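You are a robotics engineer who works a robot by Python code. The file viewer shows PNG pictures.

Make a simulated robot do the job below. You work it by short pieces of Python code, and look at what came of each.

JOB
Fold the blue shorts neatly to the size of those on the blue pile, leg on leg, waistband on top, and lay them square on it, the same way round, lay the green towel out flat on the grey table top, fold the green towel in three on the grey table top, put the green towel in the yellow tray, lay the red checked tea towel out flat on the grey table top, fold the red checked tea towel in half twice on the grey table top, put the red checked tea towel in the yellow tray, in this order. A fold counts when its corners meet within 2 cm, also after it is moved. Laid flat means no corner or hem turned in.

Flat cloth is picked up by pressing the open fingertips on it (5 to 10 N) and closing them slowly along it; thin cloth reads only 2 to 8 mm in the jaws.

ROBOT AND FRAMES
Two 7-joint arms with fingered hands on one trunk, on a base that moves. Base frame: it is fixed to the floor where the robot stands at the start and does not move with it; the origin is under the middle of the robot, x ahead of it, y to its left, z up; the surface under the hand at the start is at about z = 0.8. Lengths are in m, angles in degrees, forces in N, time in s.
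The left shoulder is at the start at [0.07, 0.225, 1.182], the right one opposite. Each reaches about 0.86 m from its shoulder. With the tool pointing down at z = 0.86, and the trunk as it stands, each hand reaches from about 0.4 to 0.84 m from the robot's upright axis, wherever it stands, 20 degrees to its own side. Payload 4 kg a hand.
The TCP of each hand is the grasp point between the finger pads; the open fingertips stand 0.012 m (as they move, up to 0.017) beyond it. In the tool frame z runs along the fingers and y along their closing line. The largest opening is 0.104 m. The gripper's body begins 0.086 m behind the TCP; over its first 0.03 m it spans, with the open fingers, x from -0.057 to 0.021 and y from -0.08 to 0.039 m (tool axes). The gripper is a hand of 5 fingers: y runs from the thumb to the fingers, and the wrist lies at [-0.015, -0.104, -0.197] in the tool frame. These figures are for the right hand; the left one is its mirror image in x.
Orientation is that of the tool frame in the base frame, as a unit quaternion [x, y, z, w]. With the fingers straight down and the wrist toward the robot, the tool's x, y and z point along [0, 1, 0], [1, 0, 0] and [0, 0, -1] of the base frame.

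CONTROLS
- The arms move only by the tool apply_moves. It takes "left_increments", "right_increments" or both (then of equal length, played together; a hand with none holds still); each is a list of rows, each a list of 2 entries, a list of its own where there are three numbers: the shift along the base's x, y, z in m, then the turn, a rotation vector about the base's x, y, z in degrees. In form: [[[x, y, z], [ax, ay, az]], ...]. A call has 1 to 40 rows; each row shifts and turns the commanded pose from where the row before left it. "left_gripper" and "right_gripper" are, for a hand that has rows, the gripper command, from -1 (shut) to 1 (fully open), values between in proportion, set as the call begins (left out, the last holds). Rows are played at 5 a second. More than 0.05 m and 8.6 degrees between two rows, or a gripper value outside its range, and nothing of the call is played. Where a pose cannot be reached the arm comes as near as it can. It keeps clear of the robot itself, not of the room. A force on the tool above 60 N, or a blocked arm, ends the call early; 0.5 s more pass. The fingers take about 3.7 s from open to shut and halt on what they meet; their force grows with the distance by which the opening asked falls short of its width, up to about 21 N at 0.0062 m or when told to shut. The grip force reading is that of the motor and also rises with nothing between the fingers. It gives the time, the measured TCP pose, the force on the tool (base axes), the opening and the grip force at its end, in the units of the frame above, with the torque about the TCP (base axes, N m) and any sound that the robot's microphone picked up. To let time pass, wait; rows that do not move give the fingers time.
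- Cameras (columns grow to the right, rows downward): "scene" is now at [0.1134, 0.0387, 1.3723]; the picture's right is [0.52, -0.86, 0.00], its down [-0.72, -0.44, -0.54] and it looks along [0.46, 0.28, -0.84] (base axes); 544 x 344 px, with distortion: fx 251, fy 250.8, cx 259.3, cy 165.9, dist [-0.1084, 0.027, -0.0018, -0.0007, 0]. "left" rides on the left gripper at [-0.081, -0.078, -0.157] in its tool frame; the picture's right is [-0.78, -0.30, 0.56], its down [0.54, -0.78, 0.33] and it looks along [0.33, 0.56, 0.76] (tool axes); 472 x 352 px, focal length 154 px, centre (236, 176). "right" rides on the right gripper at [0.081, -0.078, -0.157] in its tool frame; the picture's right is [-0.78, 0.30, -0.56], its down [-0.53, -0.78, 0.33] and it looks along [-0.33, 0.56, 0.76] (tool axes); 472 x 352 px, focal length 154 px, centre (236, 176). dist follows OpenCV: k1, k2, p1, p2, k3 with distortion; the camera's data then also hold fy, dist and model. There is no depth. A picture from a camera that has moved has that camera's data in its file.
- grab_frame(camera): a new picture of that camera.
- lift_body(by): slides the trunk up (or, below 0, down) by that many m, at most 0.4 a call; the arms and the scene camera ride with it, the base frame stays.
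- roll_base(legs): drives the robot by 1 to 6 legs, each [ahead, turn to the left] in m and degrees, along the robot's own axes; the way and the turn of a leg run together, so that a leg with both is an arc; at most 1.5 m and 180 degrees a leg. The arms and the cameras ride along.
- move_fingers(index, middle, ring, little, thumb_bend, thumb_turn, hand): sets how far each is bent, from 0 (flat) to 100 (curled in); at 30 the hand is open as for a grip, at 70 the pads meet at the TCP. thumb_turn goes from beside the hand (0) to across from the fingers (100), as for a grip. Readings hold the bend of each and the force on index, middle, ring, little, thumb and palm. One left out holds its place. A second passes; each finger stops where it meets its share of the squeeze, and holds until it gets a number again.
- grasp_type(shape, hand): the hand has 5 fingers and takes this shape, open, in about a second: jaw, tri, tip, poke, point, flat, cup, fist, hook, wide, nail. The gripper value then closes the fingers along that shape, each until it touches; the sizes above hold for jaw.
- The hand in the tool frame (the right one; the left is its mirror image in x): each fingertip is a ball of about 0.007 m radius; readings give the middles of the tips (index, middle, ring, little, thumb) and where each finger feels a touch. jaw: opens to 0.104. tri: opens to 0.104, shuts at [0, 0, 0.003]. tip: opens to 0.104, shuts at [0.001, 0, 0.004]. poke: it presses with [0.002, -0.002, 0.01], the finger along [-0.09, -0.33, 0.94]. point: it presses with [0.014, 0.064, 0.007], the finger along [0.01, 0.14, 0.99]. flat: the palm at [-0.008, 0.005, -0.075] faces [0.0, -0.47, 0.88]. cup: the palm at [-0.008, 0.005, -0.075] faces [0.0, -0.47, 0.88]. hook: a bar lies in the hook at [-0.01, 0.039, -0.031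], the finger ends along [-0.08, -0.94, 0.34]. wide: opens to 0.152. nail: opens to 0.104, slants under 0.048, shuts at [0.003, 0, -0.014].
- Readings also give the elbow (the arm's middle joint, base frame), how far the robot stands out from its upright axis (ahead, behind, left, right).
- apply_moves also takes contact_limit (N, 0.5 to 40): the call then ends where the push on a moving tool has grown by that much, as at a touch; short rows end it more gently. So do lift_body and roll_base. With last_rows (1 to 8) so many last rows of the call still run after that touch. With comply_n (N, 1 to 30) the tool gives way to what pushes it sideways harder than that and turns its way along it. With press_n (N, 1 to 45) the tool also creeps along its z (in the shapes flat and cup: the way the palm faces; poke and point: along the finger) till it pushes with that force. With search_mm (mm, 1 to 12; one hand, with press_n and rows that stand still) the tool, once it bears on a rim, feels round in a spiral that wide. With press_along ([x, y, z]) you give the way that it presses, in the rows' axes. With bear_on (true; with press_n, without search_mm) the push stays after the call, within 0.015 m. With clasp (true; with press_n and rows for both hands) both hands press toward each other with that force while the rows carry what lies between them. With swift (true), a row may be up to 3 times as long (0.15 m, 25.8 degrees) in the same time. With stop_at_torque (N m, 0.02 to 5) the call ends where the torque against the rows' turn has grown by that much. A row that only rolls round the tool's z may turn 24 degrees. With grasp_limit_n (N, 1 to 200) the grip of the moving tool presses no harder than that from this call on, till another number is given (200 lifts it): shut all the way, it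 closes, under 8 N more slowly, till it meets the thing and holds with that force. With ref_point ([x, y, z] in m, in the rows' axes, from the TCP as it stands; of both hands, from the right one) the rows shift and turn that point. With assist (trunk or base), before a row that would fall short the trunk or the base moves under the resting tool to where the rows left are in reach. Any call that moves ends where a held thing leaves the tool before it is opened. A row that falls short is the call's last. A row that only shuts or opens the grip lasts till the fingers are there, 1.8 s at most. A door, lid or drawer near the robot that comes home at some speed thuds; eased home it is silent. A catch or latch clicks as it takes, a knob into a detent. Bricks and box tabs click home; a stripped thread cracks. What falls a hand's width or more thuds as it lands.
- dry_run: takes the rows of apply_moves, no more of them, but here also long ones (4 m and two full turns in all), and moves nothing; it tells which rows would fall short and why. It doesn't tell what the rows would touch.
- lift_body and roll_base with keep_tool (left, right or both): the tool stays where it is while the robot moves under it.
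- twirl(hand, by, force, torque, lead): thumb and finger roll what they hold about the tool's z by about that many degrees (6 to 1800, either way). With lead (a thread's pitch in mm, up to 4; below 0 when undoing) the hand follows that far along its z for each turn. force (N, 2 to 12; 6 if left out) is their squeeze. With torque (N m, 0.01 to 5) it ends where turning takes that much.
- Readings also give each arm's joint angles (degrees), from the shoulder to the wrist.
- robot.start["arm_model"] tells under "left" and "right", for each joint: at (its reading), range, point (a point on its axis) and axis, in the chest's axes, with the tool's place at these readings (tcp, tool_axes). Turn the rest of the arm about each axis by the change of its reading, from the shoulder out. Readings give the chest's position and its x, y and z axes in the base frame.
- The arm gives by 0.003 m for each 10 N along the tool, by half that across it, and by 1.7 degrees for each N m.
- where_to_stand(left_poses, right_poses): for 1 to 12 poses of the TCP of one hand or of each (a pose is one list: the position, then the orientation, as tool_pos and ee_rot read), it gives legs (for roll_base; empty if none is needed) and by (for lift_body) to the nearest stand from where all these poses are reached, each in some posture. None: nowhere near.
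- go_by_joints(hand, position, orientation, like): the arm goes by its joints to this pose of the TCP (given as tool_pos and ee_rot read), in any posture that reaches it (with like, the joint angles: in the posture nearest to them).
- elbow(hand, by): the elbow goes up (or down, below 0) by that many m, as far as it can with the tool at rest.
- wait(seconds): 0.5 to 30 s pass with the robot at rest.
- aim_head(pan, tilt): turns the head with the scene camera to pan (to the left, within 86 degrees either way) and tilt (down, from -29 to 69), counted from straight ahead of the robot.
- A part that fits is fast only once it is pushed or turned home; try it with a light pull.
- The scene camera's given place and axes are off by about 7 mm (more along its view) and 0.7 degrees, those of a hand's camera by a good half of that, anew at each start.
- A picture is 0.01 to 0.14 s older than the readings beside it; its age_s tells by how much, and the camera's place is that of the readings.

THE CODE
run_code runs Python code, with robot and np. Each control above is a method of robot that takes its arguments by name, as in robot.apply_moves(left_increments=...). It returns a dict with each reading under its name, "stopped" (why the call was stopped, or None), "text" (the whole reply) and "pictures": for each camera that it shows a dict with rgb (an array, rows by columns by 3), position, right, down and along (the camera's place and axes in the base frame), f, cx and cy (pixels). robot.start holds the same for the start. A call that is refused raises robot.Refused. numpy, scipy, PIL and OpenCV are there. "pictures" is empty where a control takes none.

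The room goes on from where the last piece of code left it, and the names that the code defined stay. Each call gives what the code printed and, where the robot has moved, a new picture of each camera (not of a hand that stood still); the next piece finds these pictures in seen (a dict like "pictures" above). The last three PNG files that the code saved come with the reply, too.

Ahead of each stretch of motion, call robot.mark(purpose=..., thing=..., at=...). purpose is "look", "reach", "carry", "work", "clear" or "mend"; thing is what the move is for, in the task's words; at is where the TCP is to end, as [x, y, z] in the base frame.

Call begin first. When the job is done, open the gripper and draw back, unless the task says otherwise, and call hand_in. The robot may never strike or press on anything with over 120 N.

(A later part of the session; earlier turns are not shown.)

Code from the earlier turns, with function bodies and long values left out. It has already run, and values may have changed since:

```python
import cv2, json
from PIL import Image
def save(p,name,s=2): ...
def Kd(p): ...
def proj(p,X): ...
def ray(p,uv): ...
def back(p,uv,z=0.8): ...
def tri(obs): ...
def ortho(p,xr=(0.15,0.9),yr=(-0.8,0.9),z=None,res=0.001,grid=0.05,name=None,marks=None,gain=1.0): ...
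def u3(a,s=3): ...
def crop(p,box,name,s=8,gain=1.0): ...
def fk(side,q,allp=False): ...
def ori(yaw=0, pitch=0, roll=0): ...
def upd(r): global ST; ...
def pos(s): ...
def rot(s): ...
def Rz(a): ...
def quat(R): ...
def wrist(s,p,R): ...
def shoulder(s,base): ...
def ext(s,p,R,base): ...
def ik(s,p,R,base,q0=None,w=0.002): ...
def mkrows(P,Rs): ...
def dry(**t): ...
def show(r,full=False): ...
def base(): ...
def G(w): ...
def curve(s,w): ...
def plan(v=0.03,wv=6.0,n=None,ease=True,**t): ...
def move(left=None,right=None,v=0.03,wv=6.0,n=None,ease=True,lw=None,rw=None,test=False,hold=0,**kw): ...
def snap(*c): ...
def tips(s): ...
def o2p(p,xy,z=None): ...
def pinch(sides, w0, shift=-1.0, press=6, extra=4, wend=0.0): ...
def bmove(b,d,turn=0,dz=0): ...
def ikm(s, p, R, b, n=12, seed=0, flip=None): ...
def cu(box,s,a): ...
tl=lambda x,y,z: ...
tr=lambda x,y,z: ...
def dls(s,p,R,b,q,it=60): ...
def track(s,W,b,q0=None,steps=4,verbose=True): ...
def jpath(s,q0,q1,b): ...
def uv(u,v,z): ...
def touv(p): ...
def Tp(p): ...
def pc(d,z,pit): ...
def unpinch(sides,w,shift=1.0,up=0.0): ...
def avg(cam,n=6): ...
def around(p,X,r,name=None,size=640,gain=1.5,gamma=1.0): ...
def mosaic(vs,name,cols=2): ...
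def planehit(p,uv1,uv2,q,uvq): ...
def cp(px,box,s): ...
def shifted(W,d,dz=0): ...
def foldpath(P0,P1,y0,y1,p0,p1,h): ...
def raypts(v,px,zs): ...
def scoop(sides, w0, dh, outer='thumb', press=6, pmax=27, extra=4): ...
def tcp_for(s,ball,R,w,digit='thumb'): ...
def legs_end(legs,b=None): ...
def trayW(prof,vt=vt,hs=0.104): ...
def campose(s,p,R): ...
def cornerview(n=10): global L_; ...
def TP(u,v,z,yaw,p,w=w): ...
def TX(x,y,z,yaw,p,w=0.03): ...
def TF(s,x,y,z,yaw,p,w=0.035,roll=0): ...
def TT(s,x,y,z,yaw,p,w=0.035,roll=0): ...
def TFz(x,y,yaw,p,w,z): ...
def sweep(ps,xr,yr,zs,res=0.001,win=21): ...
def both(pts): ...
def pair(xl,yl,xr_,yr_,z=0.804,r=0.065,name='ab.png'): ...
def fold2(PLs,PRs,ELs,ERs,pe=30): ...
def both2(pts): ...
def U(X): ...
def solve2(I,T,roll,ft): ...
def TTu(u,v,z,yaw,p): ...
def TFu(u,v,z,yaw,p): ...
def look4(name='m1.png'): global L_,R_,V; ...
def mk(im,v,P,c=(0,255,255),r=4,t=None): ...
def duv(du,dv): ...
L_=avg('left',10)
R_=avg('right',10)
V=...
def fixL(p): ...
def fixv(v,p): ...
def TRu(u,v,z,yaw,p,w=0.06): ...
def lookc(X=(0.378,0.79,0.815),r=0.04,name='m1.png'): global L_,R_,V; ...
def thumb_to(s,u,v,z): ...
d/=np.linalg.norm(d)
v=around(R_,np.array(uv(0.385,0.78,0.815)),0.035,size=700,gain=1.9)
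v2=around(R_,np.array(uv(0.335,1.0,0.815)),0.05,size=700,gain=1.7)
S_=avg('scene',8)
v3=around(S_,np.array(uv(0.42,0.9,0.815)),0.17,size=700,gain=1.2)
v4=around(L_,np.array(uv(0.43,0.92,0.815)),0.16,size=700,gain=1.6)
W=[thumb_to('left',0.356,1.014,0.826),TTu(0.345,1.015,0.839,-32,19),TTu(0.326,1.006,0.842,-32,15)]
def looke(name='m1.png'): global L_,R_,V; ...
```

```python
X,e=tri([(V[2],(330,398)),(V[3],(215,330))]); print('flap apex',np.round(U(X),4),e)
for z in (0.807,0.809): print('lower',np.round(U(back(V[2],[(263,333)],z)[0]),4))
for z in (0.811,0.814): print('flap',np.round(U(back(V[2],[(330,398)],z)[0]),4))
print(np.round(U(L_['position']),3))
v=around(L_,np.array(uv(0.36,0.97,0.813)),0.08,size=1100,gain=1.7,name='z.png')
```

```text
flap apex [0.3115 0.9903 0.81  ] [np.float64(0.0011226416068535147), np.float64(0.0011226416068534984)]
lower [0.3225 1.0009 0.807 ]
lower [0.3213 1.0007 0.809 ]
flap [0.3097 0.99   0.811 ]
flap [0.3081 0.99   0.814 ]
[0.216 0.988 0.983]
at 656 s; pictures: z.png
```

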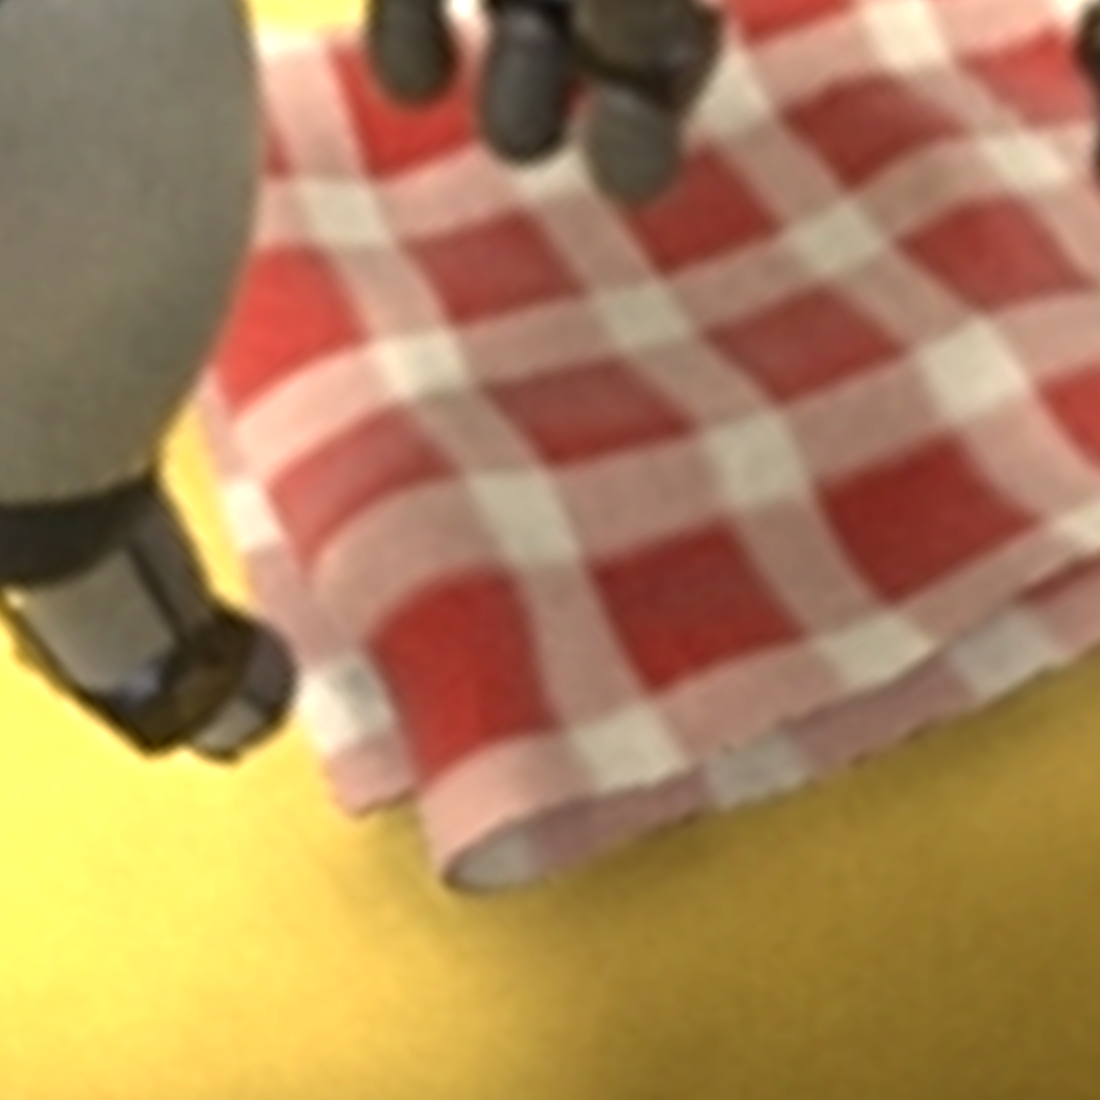

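```python
Vb=V
W=[thumb_to('left',0.316,0.986,0.832),thumb_to('left',0.3145,0.9825,0.8145)]
d2=duv(0.93,0.37); d2/=np.linalg.norm(d2)
robot.mark(purpose='mend',thing='red checked tea towel',at=[float(x) for x in W[-1][0]+d2*0.007])
move(left=W,v=0.01)
r=show(robot.apply_moves(left_increments=[[[0,0,0],[0,0,0]]]*2+[[list(d2*0.00175),[0,0,0]]]*4+[[[0,0,0],[0,0,0]]],press_n=2.5,press_along=[0,0,-1]))
looke()
print([np.round(U(t),4) for t in tips('left')])
```

```text
t=658.4 stop=None base=[-0.0356, 0.5305, 42.0] chest z=1.291
 left p=[0.2479 0.9873 0.8298] F=[-0.5, 1.0, 1.2] w=0.0689 g=0.1 ff=[0.1, 0.0, 0.0, 0.0, 0.0, 0.0] q=[ 34  42 -56  79 104 -45 -72] el=[-0.159, 1.002, 1.085]
 right p=[0.2982 0.8613 0.8275] F=[0.6, 0.0, 1.7] w=0.0585 g=0.1 ff=[0.0, 0.0, 0.1, 0.0, 0.0, 0.0] q=[ 40  30 -77  94  44 -29   3] el=[0.409, 0.426, 1.067]
 left joints allow a turn about the tool's z of: [130.0, -20.0]
t=660.1 stop=None base=[-0.0356, 0.5305, 42.0] chest z=1.291
 left p=[0.2539 0.9905 0.8282] F=[-1.0, 0.5, 1.7] w=0.0689 g=0.0 ff=[0.0, 0.0, 0.1, 0.0, 0.0, 0.0] q=[ 34  41 -56  77 104 -46 -72] el=[-0.152, 1.002, 1.083]
 right p=[0.2981 0.8613 0.828 ] F=[0.8, -0.1, 2.7] w=0.0603 g=0.0 ff=[0.0, 0.0, 0.0, 0.1, 0.1, 0.0] q=[ 40  30 -77  94  44 -29   4] el=[0.41, 0.426, 1.067]
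 left joints allow a turn about the tool's z of: [130.0, -20.0]
[array([0.3821, 0.9293, 0.8357]), array([0.3933, 0.9428, 0.8351]), array([0.4034, 0.9566, 0.8384]), array([0.4105, 0.9696, 0.8521]), array([0.3211, 0.9853, 0.8136])]
at 660 s; pictures: scene, left, m1.png
```

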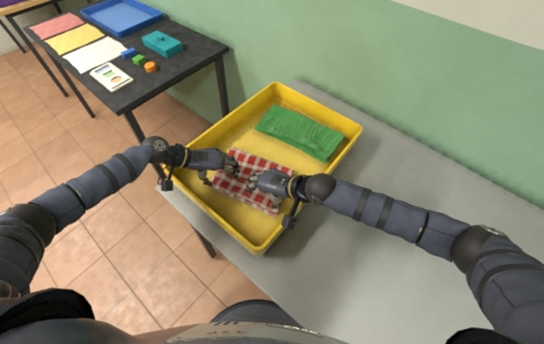

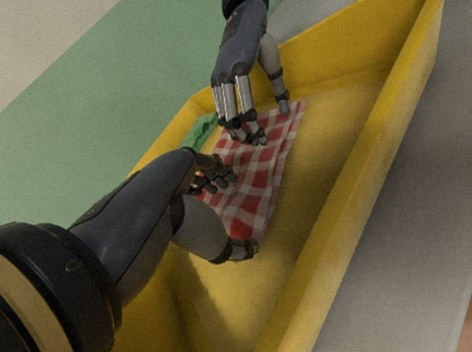

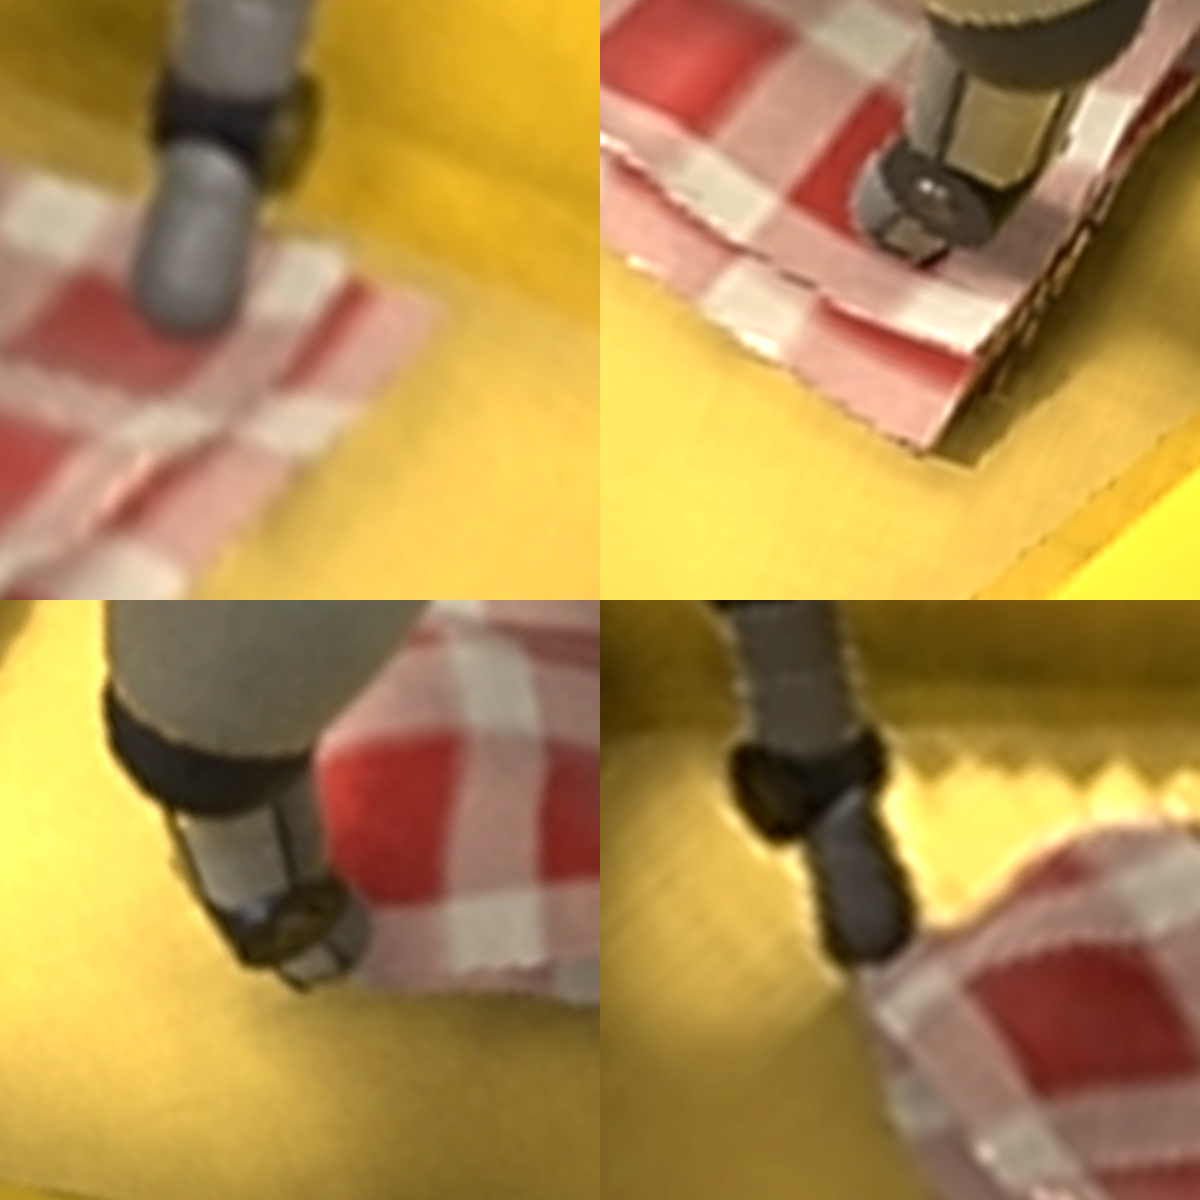

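```python
W=[thumb_to('left',0.321,0.987,0.828),thumb_to('left',0.332,1.014,0.85)]
robot.mark(purpose='clear',thing='red checked tea towel',at=[float(x) for x in W[-1][0]])
move(left=W,v=0.015,hold=1)
looke()
print([np.round(U(t),4) for t in tips('left')])
```

```text
t=661.7 stop=None base=[-0.0356, 0.5305, 42.0] chest z=1.291
 left p=[0.2618 1.0205 0.8647] F=[0.7, -0.3, -1.0] w=0.0689 g=0.0 ff=[0.0, 0.1, 0.1, 0.0, 0.1, 0.1] q=[ 39  42 -54  76 106 -51 -71] el=[-0.144, 1.013, 1.098]
 right p=[0.2981 0.8613 0.828 ] F=[0.8, -0.1, 2.7] w=0.0603 g=0.1 ff=[0.1, 0.0, 0.0, 0.0, 0.0, 0.0] q=[ 40  30 -77  94  44 -29   4] el=[0.41, 0.426, 1.067]
 left joints allow a turn about the tool's z of: [120.0, -30.0]
[array([0.393 , 0.9583, 0.8722]), array([0.4042, 0.9718, 0.8716]), array([0.4144, 0.9857, 0.8749]), array([0.4214, 0.9987, 0.8886]), array([0.332 , 1.0143, 0.8501])]
at 662 s; pictures: scene, left, m1.png
```

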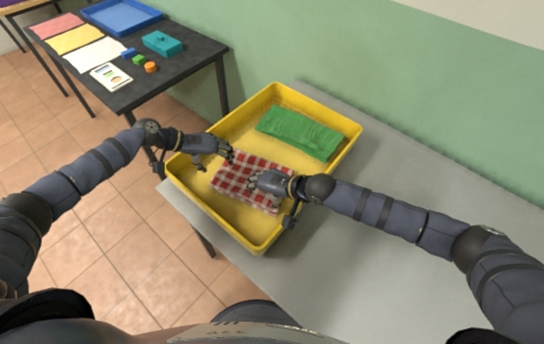

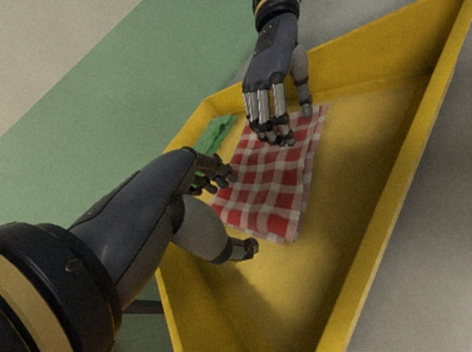

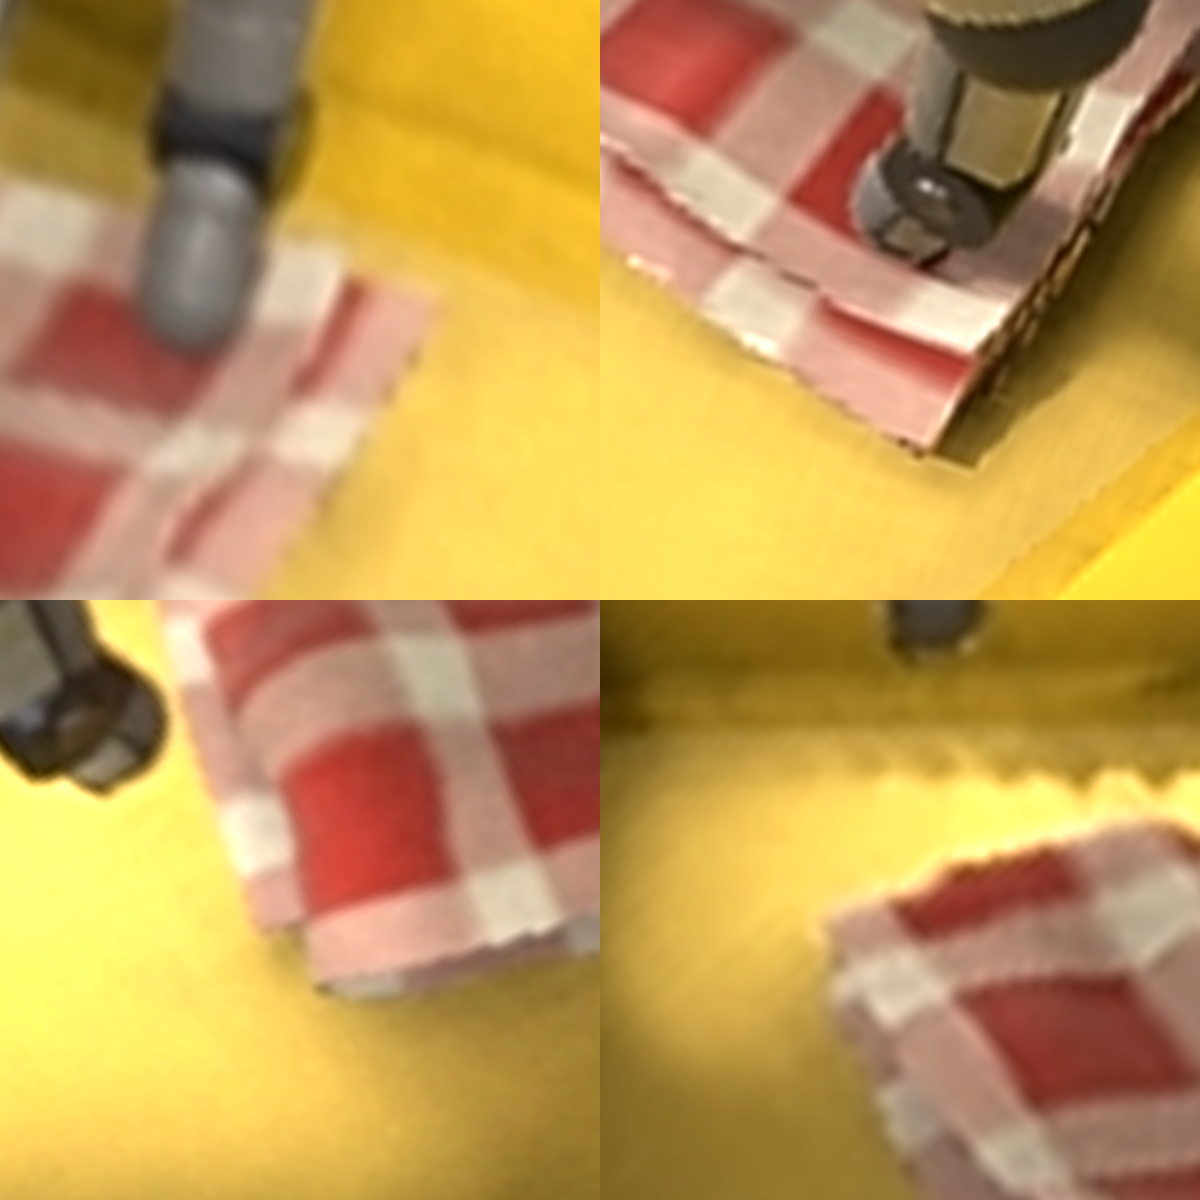

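```python
W=[thumb_to('right',0.388,0.790,0.826),thumb_to('right',0.390,0.800,0.840)]
robot.mark(purpose='clear',thing='red checked tea towel',at=[float(x) for x in W[-1][0]])
move(right=W,v=0.008,hold=1)
looke()
print([np.round(U(t),4) for t in tips('right')])
```

```text
t=663.2 stop=None base=[-0.0356, 0.5305, 42.0] chest z=1.291
 left p=[0.2621 1.0205 0.8644] F=[0.7, -0.3, -0.9] w=0.0689 g=0.1 ff=[0.0, 0.1, 0.0, 0.0, 0.2, 0.0] q=[ 39  42 -54  76 105 -51 -71] el=[-0.145, 1.013, 1.098]
 right p=[0.2976 0.8724 0.8505] F=[0.5, 1.0, -1.1] w=0.0603 g=0.1 ff=[0.0, 0.0, 0.0, 0.1, 0.0, 0.0] q=[ 42  30 -76  96  44 -32   5] el=[0.413, 0.433, 1.072]
 right joints allow a turn about the tool's z of: [90.0, -180.0]
[array([0.3744, 0.873 , 0.8558]), array([0.3916, 0.8764, 0.8542]), array([0.4081, 0.876 , 0.8593]), array([0.4229, 0.8777, 0.8708]), array([0.3904, 0.8012, 0.8384])]
at 663 s; pictures: scene, right, m1.png
```

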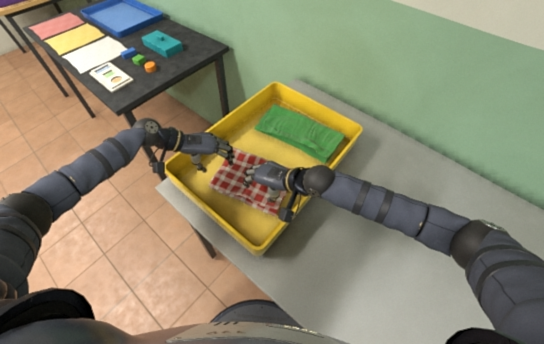

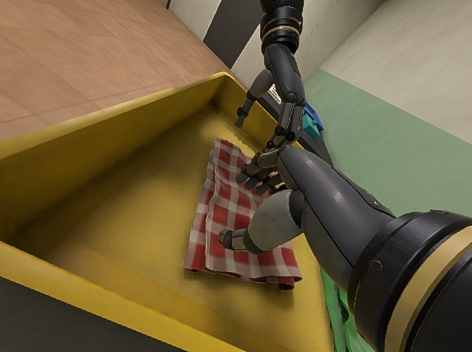

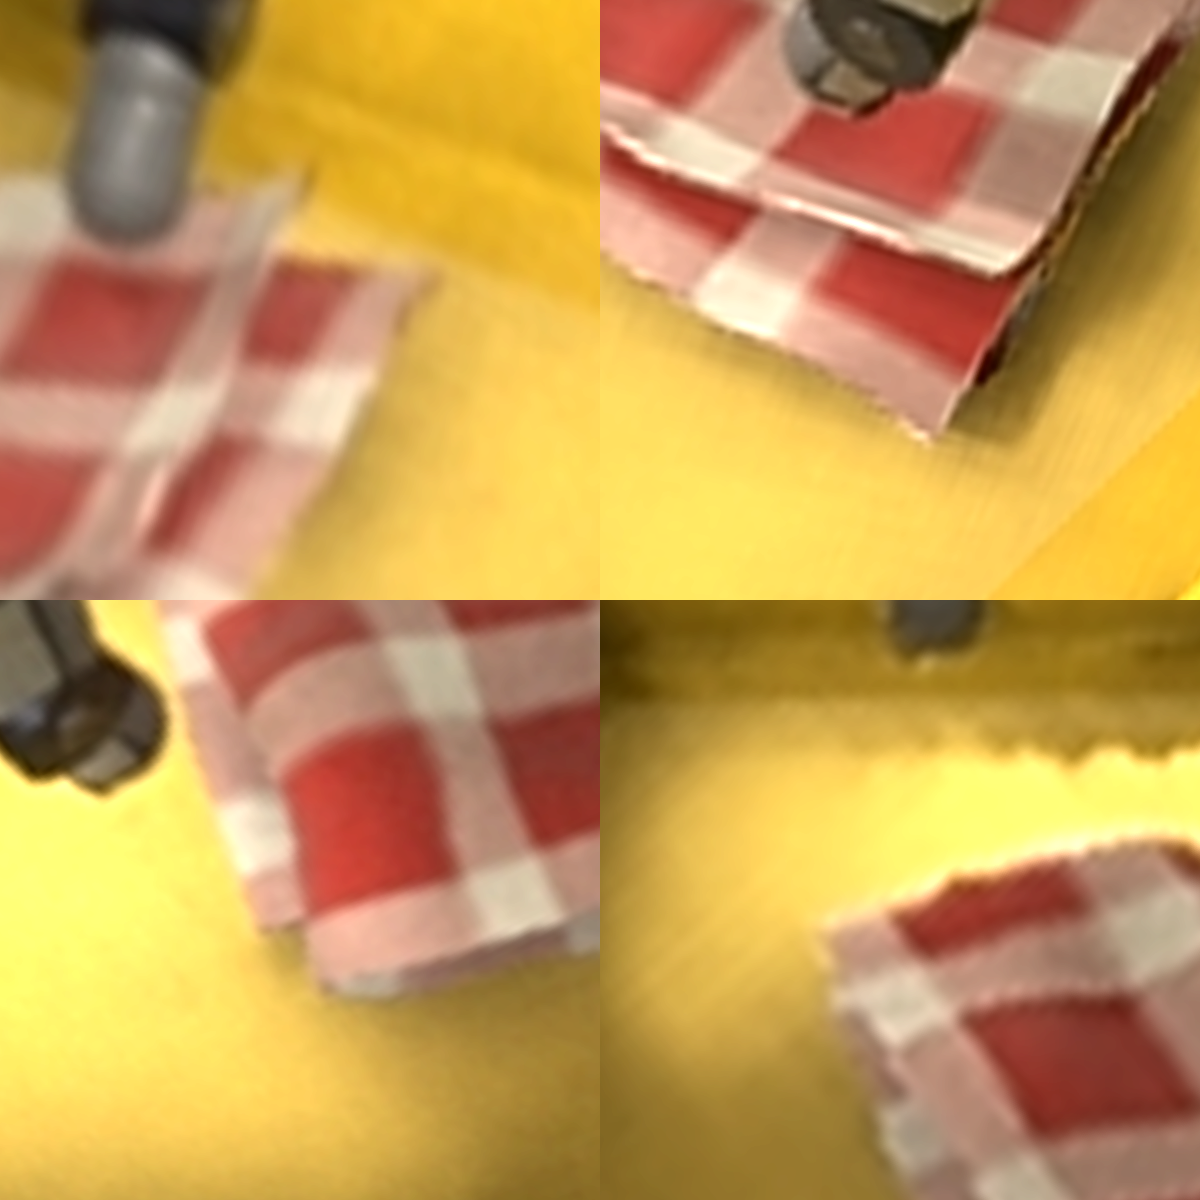

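```python
def rep(C):
    for k,x in C.items(): print(k,np.round(x,4))
    ks=list(C)
    for i in range(len(ks)):
        for j in range(i):
            dd=C[ks[i]]-C[ks[j]]; print(ks[j]+ks[i],'plan %.1f 3D %.1f'%(100*np.linalg.norm(dd[:2]),100*np.linalg.norm(dd)),end=' | ')
    print()
C={}
C['a']=U(back(V[1],[(388,383)],0.807)[0])
for nm,a,b in [('c',(438,270),(335,440)),('d',(305,172),(400,275))]:
    X,e=tri([(V[0],a),(V[1],b)]); C[nm]=U(X); print(e)
rep(C)
for nm,a,b in [('d white/pink edge',(215,385),(150,200)),('d red corner',(198,285),(338,208)),('c wp',(378,372),(182,340))]:
    X,e=tri([(V[0],a),(V[1],b)]); print(nm,np.round(U(X),4),np.round(e,4))
v=around(R_,np.array(uv(0.42,0.80,0.815)),0.09,size=1100,gain=1.7,name='z.png')
```

```text
[np.float64(3.9180916065336124e-05), np.float64(3.918091606540707e-05)]
[np.float64(5.8630807367004306e-05), np.float64(5.863080736693775e-05)]
a [0.3829 0.7658 0.807 ]
c [0.3696 0.7628 0.8145]
d [0.3872 0.7695 0.8271]
ac plan 1.4 3D 1.6 | ad plan 0.6 3D 2.1 | cd plan 1.9 3D 2.3 | 
d white/pink edge [0.3753 0.8048 0.8173] [0.0001 0.0001]
d red corner [0.393  0.7864 0.8159] [0.0004 0.0004]
c wp [0.3641 0.7866 0.8141] [0.001 0.001]
at 663 s; pictures: z.png
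```

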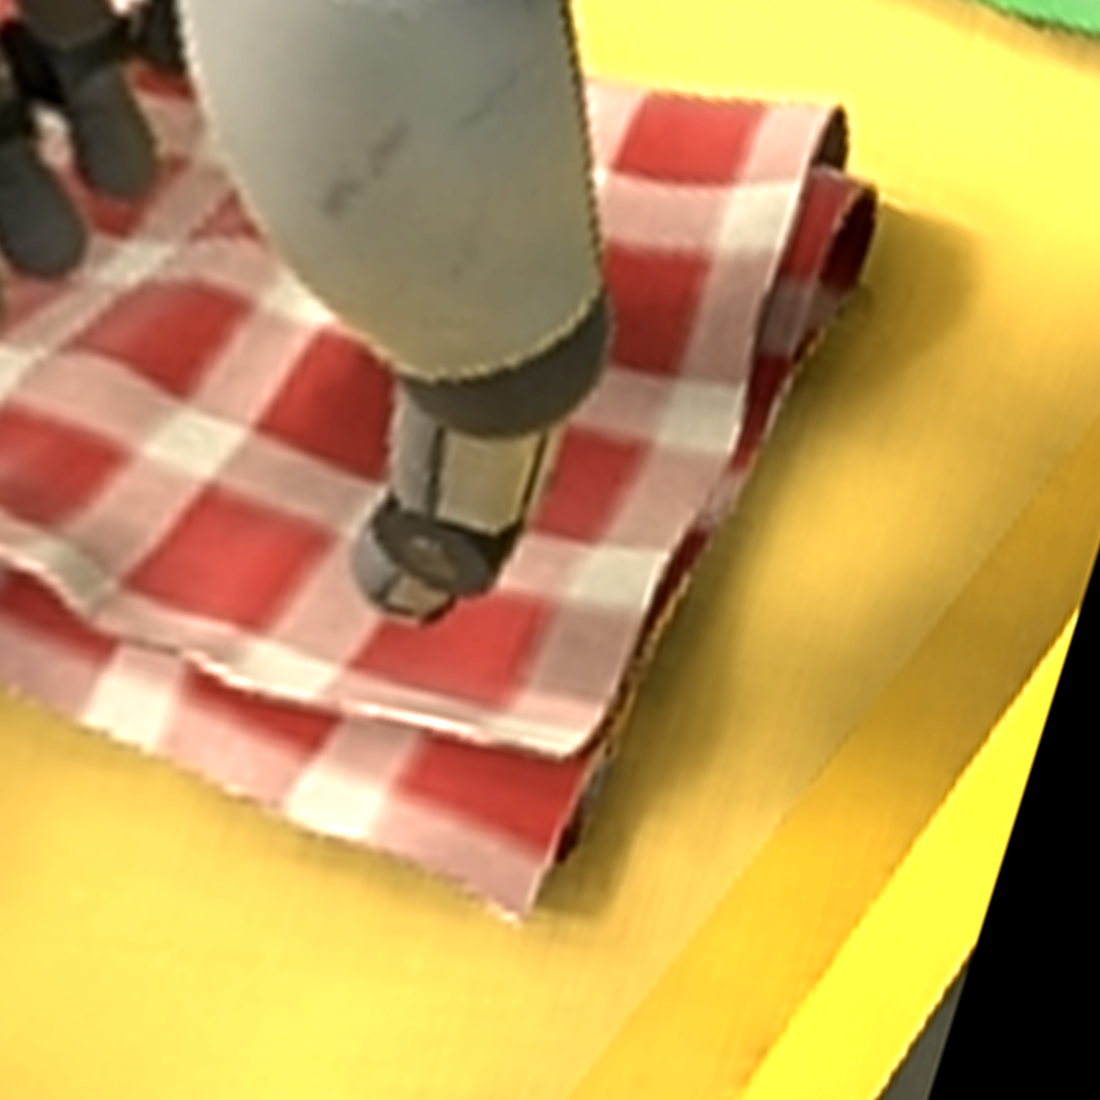

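```python
L_=fixL(avg('left',16));R_=avg('right',16)
X=np.array(uv(0.40,0.79,0.817))
A_=around(L_,X,0.04,size=800,gain=1.7);B_=around(R_,X,0.04,size=800,gain=1.7)
def grid(v):
    im=v['rgb'].copy()
    for k in range(0,im.shape[0],100):
        cv2.line(im,(k,0),(k,8),(0,255,255),1);cv2.line(im,(0,k),(8,k),(0,255,255),1)
        cv2.putText(im,str(k),(k+2,20),0,0.4,(0,255,255),1);cv2.putText(im,str(k),(10,k+4),0,0.4,(0,255,255),1)
    return im
Image.fromarray(np.hstack([grid(A_),grid(B_)])).save('z.png')
```

```text
at 663 s; pictures: z.png
```

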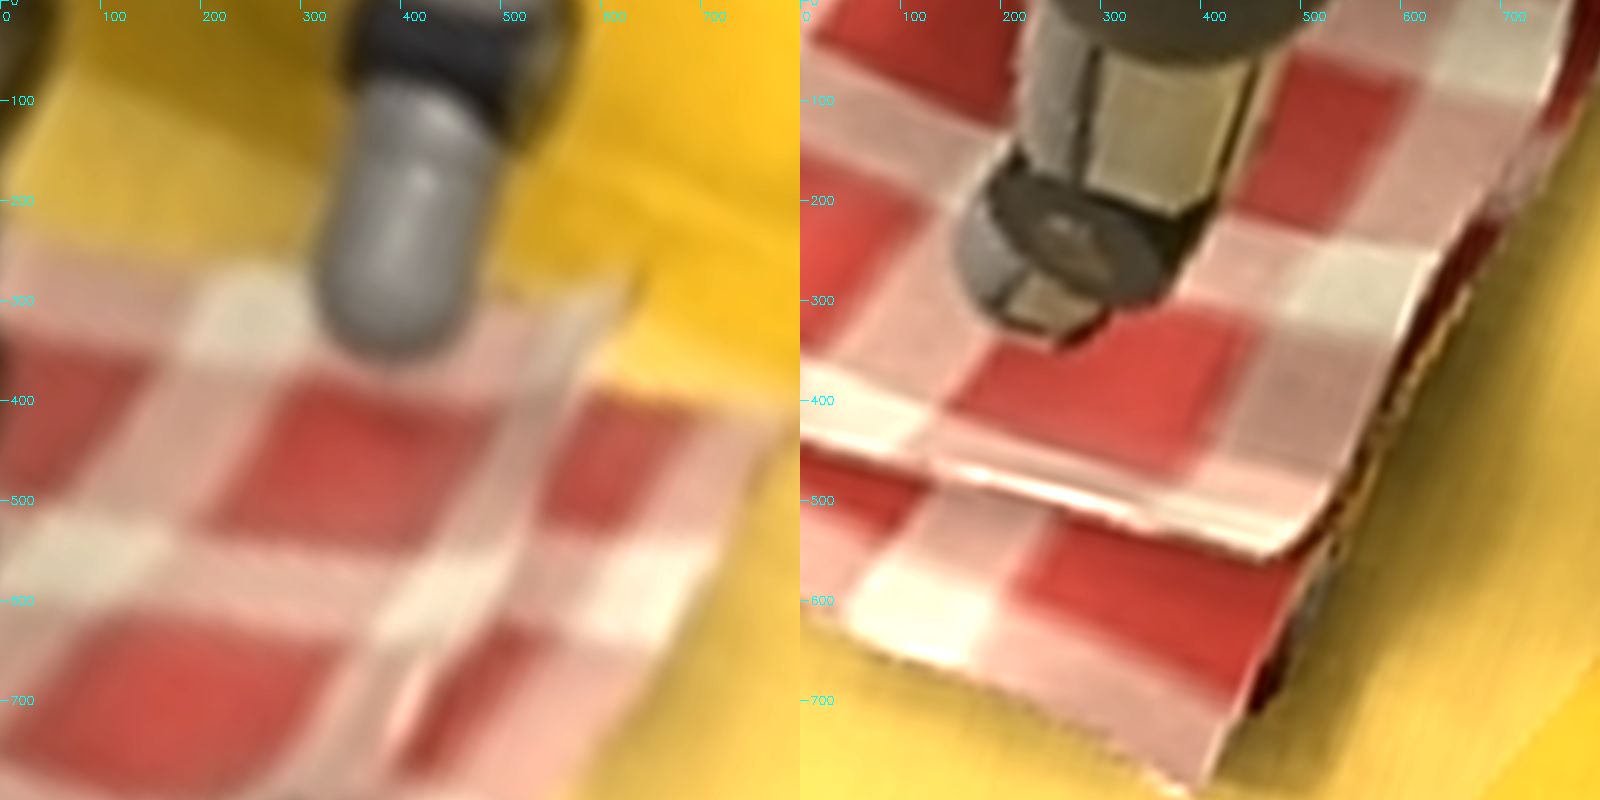

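```python
P={'tip':((645,258),(470,558)),'hem@strip':((555,298),(535,490)),'hem w1':((310,275),(600,345)),'hem w2':((220,265),(640,255)),
'red0':((500,410),(385,480)),'red_u':((285,375),(455,315)),'red_v':((425,555),(138,412)),'red_uv':((205,530),(215,280)),
'side@strip':((585,385),(375,535)),'side w1':((520,550),(115,452)),'red2_u':((150,355),(530,235)),'red2_v':((345,640),(20,360))}
for k,(a,b) in P.items():
    X,e=tri([(A_,a),(B_,b)]); print('%-10s'%k,np.round(U(X),4),np.round(e[0],4))
```

```text
tip        [0.3861 0.769  0.8293] 0.0001
hem@strip  [0.3972 0.7711 0.8222] 0.0014
hem w1     [0.42   0.7801 0.818 ] 0.0015
hem w2     [0.4306 0.7839 0.8176] 0.0003
red0       [0.392  0.7849 0.8168] 0.0004
red_u      [0.4124 0.7937 0.8162] 0.0002
red_v      [0.3814 0.8086 0.8168] 0.0001
red_uv     [0.4007 0.8169 0.8142] 0.0011
side@strip [0.3853 0.7801 0.8203] 0.0005
side w1    [0.3745 0.8048 0.8195] 0.0014
red2_u     [0.4284 0.7966 0.8129] 0.0008
red2_v     [0.3784 0.8227 0.8162] 0.0004
at 663 s; pictures: none, as the robot has not moved
```

```python
def orthouv(p,ur,vr,z,res=0.0005,gain=1.4,step=0.02):
    us=np.arange(ur[1],ur[0],-res); vs=np.arange(vr[1],vr[0],-res)
    Vg,Ug=np.meshgrid(vs,us)
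    o=np.array(uv(0,0,0)); eu=np.array(uv(1,0,0))-o; ev=np.array(uv(0,1,0))-o
    Pw=o+Ug.reshape(-1,1)*eu+Vg.reshape(-1,1)*ev+np.array([0,0,z])
    q=proj(p,Pw).astype(np.float32)
    im=cv2.remap(np.ascontiguousarray(p['rgb']),q[:,0].reshape(Ug.shape),q[:,1].reshape(Ug.shape),cv2.INTER_CUBIC)
    im=np.clip(im*gain,0,255).astype(np.uint8); g=im.copy()
    for x in np.arange(np.ceil(ur[0]/step)*step,ur[1],step):
        r=int(round((ur[1]-x)/res)); cv2.line(g,(0,r),(g.shape[1],r),(0,0,0),1); cv2.putText(im,'%.2f'%x,(2,r-2),0,0.35,(0,0,255),1); cv2.putText(g,'%.2f'%x,(2,r-2),0,0.35,(0,0,255),1)
    for y in np.arange(np.ceil(vr[0]/step)*step,vr[1],step):
        c=int(round((vr[1]-y)/res)); cv2.line(g,(c,0),(c,g.shape[0]),(0,0,0),1); cv2.putText(im,'%.2f'%y,(c+2,12),0,0.35,(0,0,255),1); cv2.putText(g,'%.2f'%y,(c+2,12),0,0.35,(0,0,255),1)
    return cv2.addWeighted(im,0.8,g,0.2,0)
a=orthouv(R_,(0.24,0.48),(0.66,0.84),0.878,res=0.0004); b=orthouv(L_,(0.24,0.48),(0.66,0.84),0.878,res=0.0004,gain=1.6); c=orthouv(R_,(0.24,0.48),(0.66,0.84),0.8055,res=0.0004)
Image.fromarray(np.hstack([a,b,c])).save('z.png')
around(L_,np.array(uv(0.39,0.80,0.88)),0.11,size=900,gain=1.7,name='z2.png')
print(np.round(U(R_['position']),3))
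```

```text
[0.318 0.716 0.985]
at 663 s; pictures: z.png, z2.png
```

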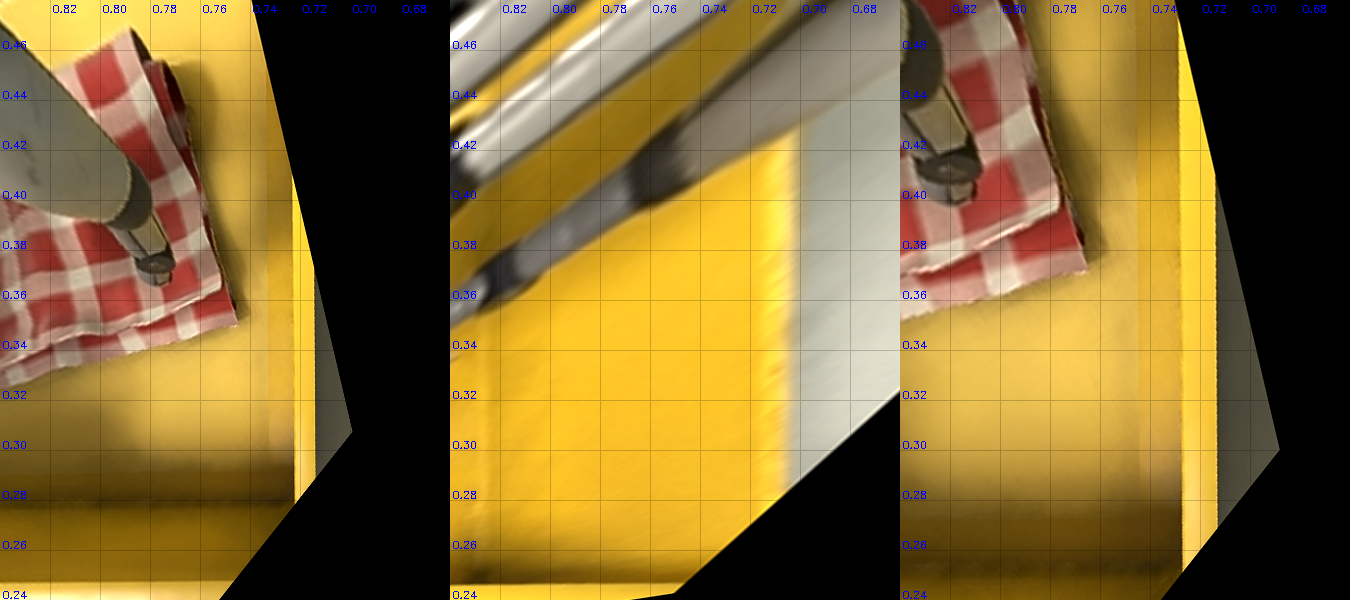

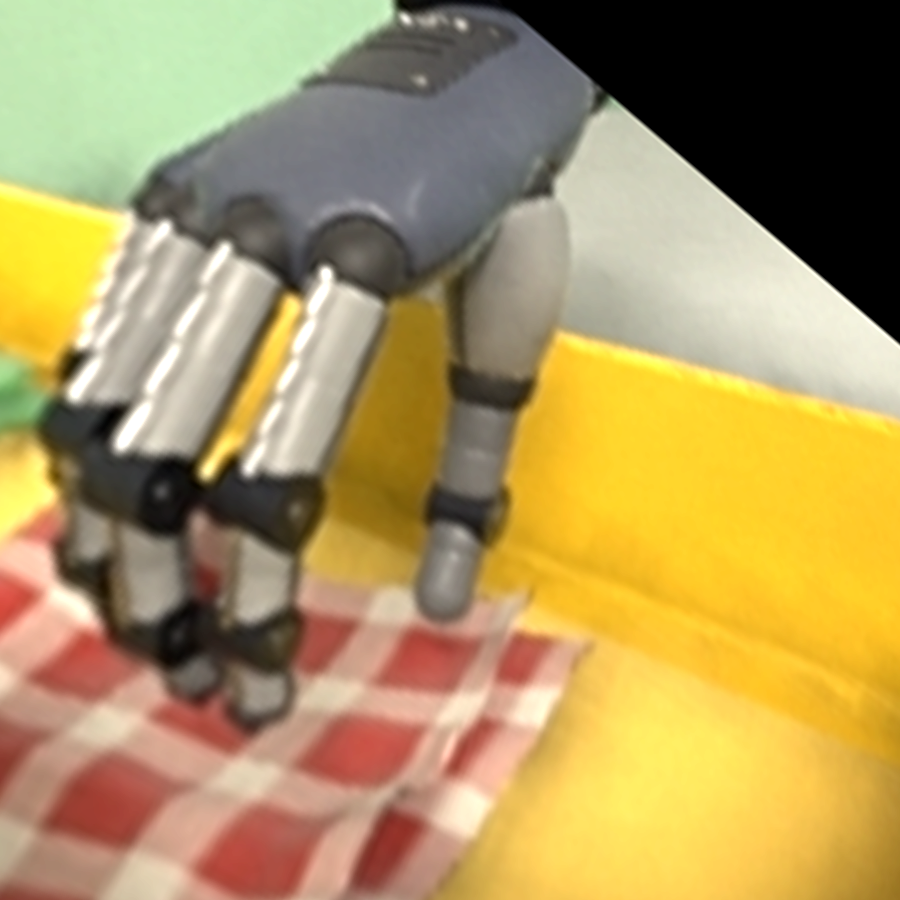

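```python
v=around(L_,np.array(uv(0.39,0.80,0.88)),0.11,size=900,gain=1.7)
Rr=rot('right'); Rm=Rr.as_matrix() if hasattr(Rr,'as_matrix') else np.array(Rr); p0=pos('right')
def totool(X): return Rm.T@(X-p0)
vR=around(R_,np.array(uv(0.42,0.80,0.815)),0.09,size=1100,gain=1.7)
for nm,a,b in [('IP',(465,510),(435,550)),('MCP',(492,390),(505,360))]:
    X,e=tri([(v,a),(vR,b)]); print(nm,np.round(totool(X),4),np.round(e,4))
for nm,a in [('ball',(445,592)),('IP',(465,510)),('MCP',(492,390)),('thenar',(512,270)),('base',(525,190))]:
    c,D=ray(v,a); c_=totool(c); d_=Rm.T@D[0]
    print(nm,[np.round(c_+d_*(x-c_[0])/d_[0],4) for x in (0,0.005)])
```

```text
IP [ 0.0019 -0.0432 -0.018 ] [0.0033 0.0033]
MCP [ 0.0008 -0.0449 -0.0514] [0. 0.]
ball [array([ 0.    , -0.0363,  0.001 ]), array([ 0.005 , -0.0277, -0.0025])]
IP [array([ 0.    , -0.0409, -0.0202]), array([ 0.005 , -0.0321, -0.023 ])]
MCP [array([ 0.    , -0.0464, -0.0511]), array([ 0.005 , -0.0374, -0.0528])]
thenar [array([ 0.    , -0.0482, -0.0816]), array([ 0.005 , -0.0392, -0.0822])]
base [array([ 0.    , -0.0492, -0.1013]), array([ 0.005 , -0.0402, -0.1012])]
at 663 s; pictures: none, as the robot has not moved
```

```python
W=[TRu(0.3865,0.7695,0.843,62,-2,w=0.0175)]
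move(right=W,n=9,test=True)
robot.mark(purpose='mend',thing='red checked tea towel',at=[float(x) for x in W[-1][0]])
move(right=W,n=9,rw=0.0175,hold=1)
lookc(X=(0.385,0.778,0.82))
print([np.round(U(t),4) for t in tips('right')])
```

```text
9 rows: every row is in reach
t=665.5 stop=None base=[-0.0356, 0.5305, 42.0] chest z=1.291
 left p=[0.2621 1.0204 0.8644] F=[0.4, 0.0, -0.8] w=0.0689 g=0.0 ff=[0.1, 0.1, 0.0, 0.0, 0.0, 0.0] q=[ 39  42 -54  76 105 -51 -71] el=[-0.145, 1.013, 1.098]
 right p=[0.3141 0.8191 0.8449] F=[0.4, 0.6, -0.6] w=0.0164 g=0.0 ff=[0.0, 0.0, 0.1, 0.1, 0.0, 0.0] q=[ 27  23 -61 106  10 -73  45] el=[0.351, 0.424, 1.017]
 right joints allow a turn about the tool's z of: [80.0, -210.0]
[array([0.4003, 0.7992, 0.8402]), array([0.4145, 0.7897, 0.8402]), array([0.4277, 0.7813, 0.8446]), array([0.4422, 0.7746, 0.8553]), array([0.3874, 0.7696, 0.8434])]
at 666 s; pictures: scene, right, m1.png
```

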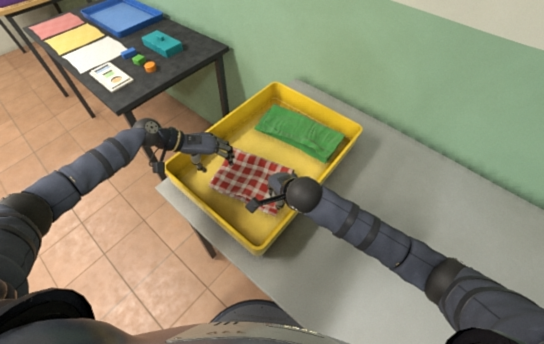

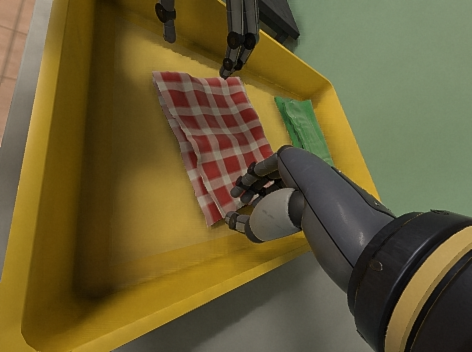

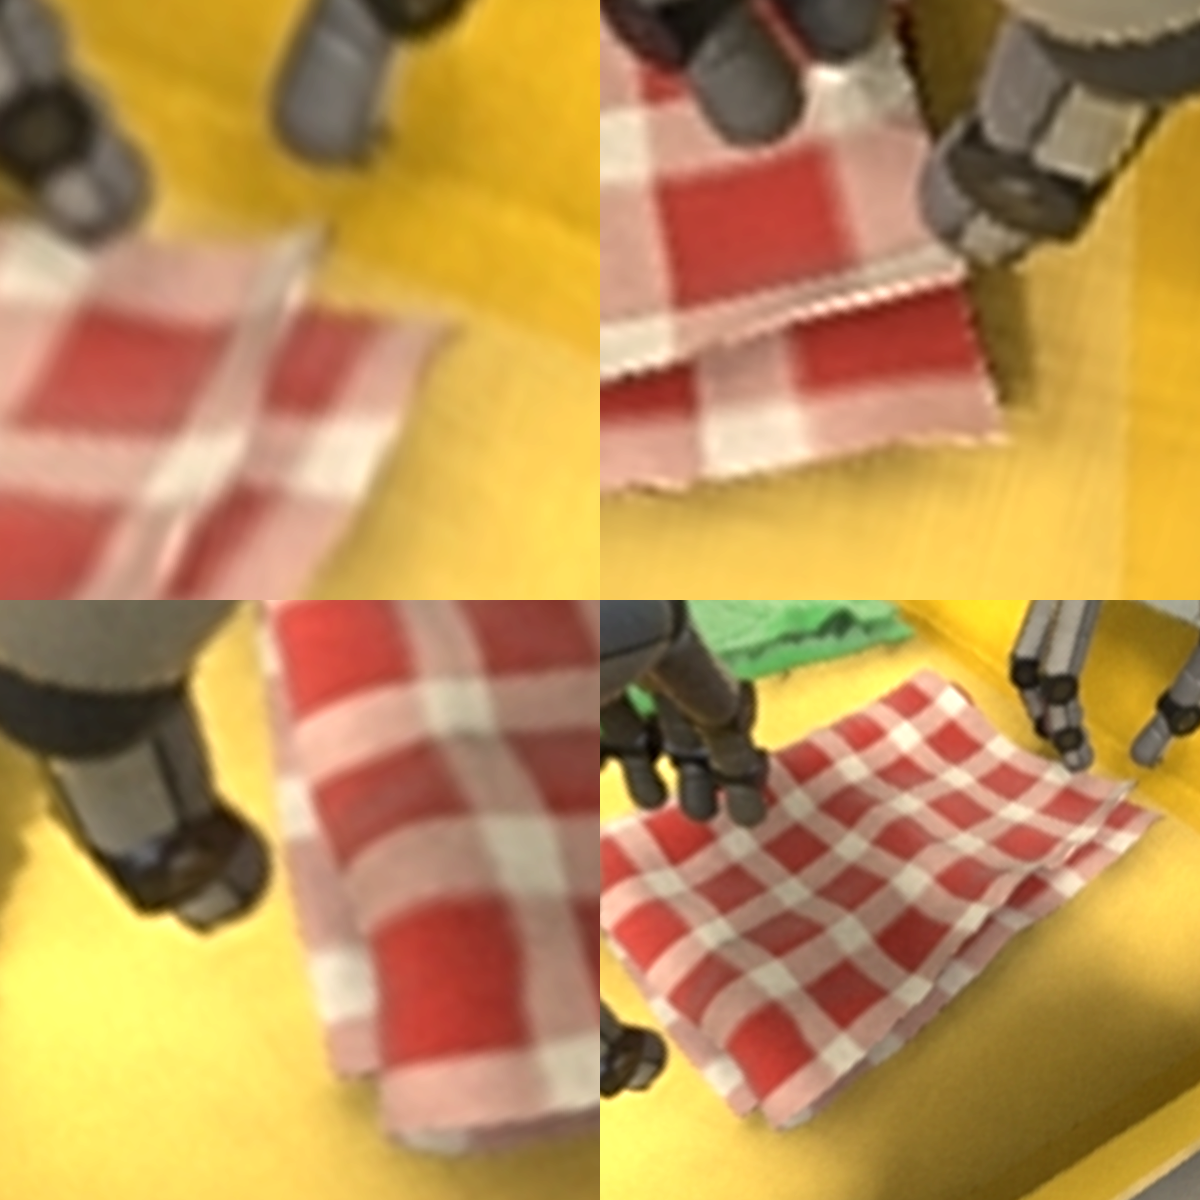

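```python
def tip_pose(s,i,u,v,z,R):
    R0=rot(s); M0=R0.as_matrix() if hasattr(R0,'as_matrix') else np.array(R0)
    M=R.as_matrix() if hasattr(R,'as_matrix') else np.array(R)
    t=M0.T@(tips(s)[i]-pos(s)); return (np.array(uv(u,v,z))-M@t,R)
W=[tip_pose('right',4,0.3862,0.769,0.833,ori(62,3.5)),tip_pose('right',4,0.3858,0.7685,0.8165,ori(62,3.5))]
robot.mark(purpose='mend',thing='red checked tea towel',at=[float(x) for x in W[-1][0]])
move(right=W,v=0.005,wv=2)
r=show(robot.apply_moves(right_increments=[[[0,0,0],[0,0,0]]]*4,press_n=3,press_along=[0,0,-1]))
lookc(X=(0.385,0.778,0.815),r=0.035)
print([np.round(U(t),4) for t in tips('right')])
```

```text
t=667.6 stop=None base=[-0.0356, 0.5305, 42.0] chest z=1.290
 left p=[0.2621 1.0205 0.8644] F=[0.4, 0.1, -0.8] w=0.0689 g=0.2 ff=[0.1, 0.0, 0.0, 0.1, 0.1, 0.0] q=[ 39  42 -54  76 105 -51 -71] el=[-0.145, 1.013, 1.098]
 right p=[0.3127 0.8179 0.8199] F=[1.2, 0.4, 0.8] w=0.0164 g=0.0 ff=[0.0, 0.0, 0.0, 0.0, 0.0, 0.0] q=[ 23  24 -63 105   2 -65  49] el=[0.341, 0.406, 1.01]
 right joints allow a turn about the tool's z of: [70.0, -220.0]
t=668.8 stop=None base=[-0.0356, 0.5305, 42.0] chest z=1.290
 left p=[0.262  1.0202 0.8644] F=[0.5, 0.0, -0.7] w=0.0689 g=0.0 ff=[0.0, 0.0, 0.0, 0.0, 0.0, 0.0] q=[ 39  42 -54  76 105 -51 -71] el=[-0.145, 1.013, 1.098]
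 right p=[0.3129 0.8182 0.8192] F=[1.9, -0.1, 2.8] w=0.0169 g=0.1 ff=[0.0, 0.0, 0.1, 0.1, 0.1, 0.0] q=[ 23  24 -63 104   2 -65  49] el=[0.341, 0.406, 1.01]
 right joints allow a turn about the tool's z of: [70.0, -220.0]
[array([0.3978, 0.7989, 0.8162]), array([0.4123, 0.7885, 0.8164]), array([0.4264, 0.7805, 0.8206]), array([0.4403, 0.773 , 0.8315]), array([0.3856, 0.7685, 0.8151])]
at 669 s; pictures: scene, right, m1.png
```

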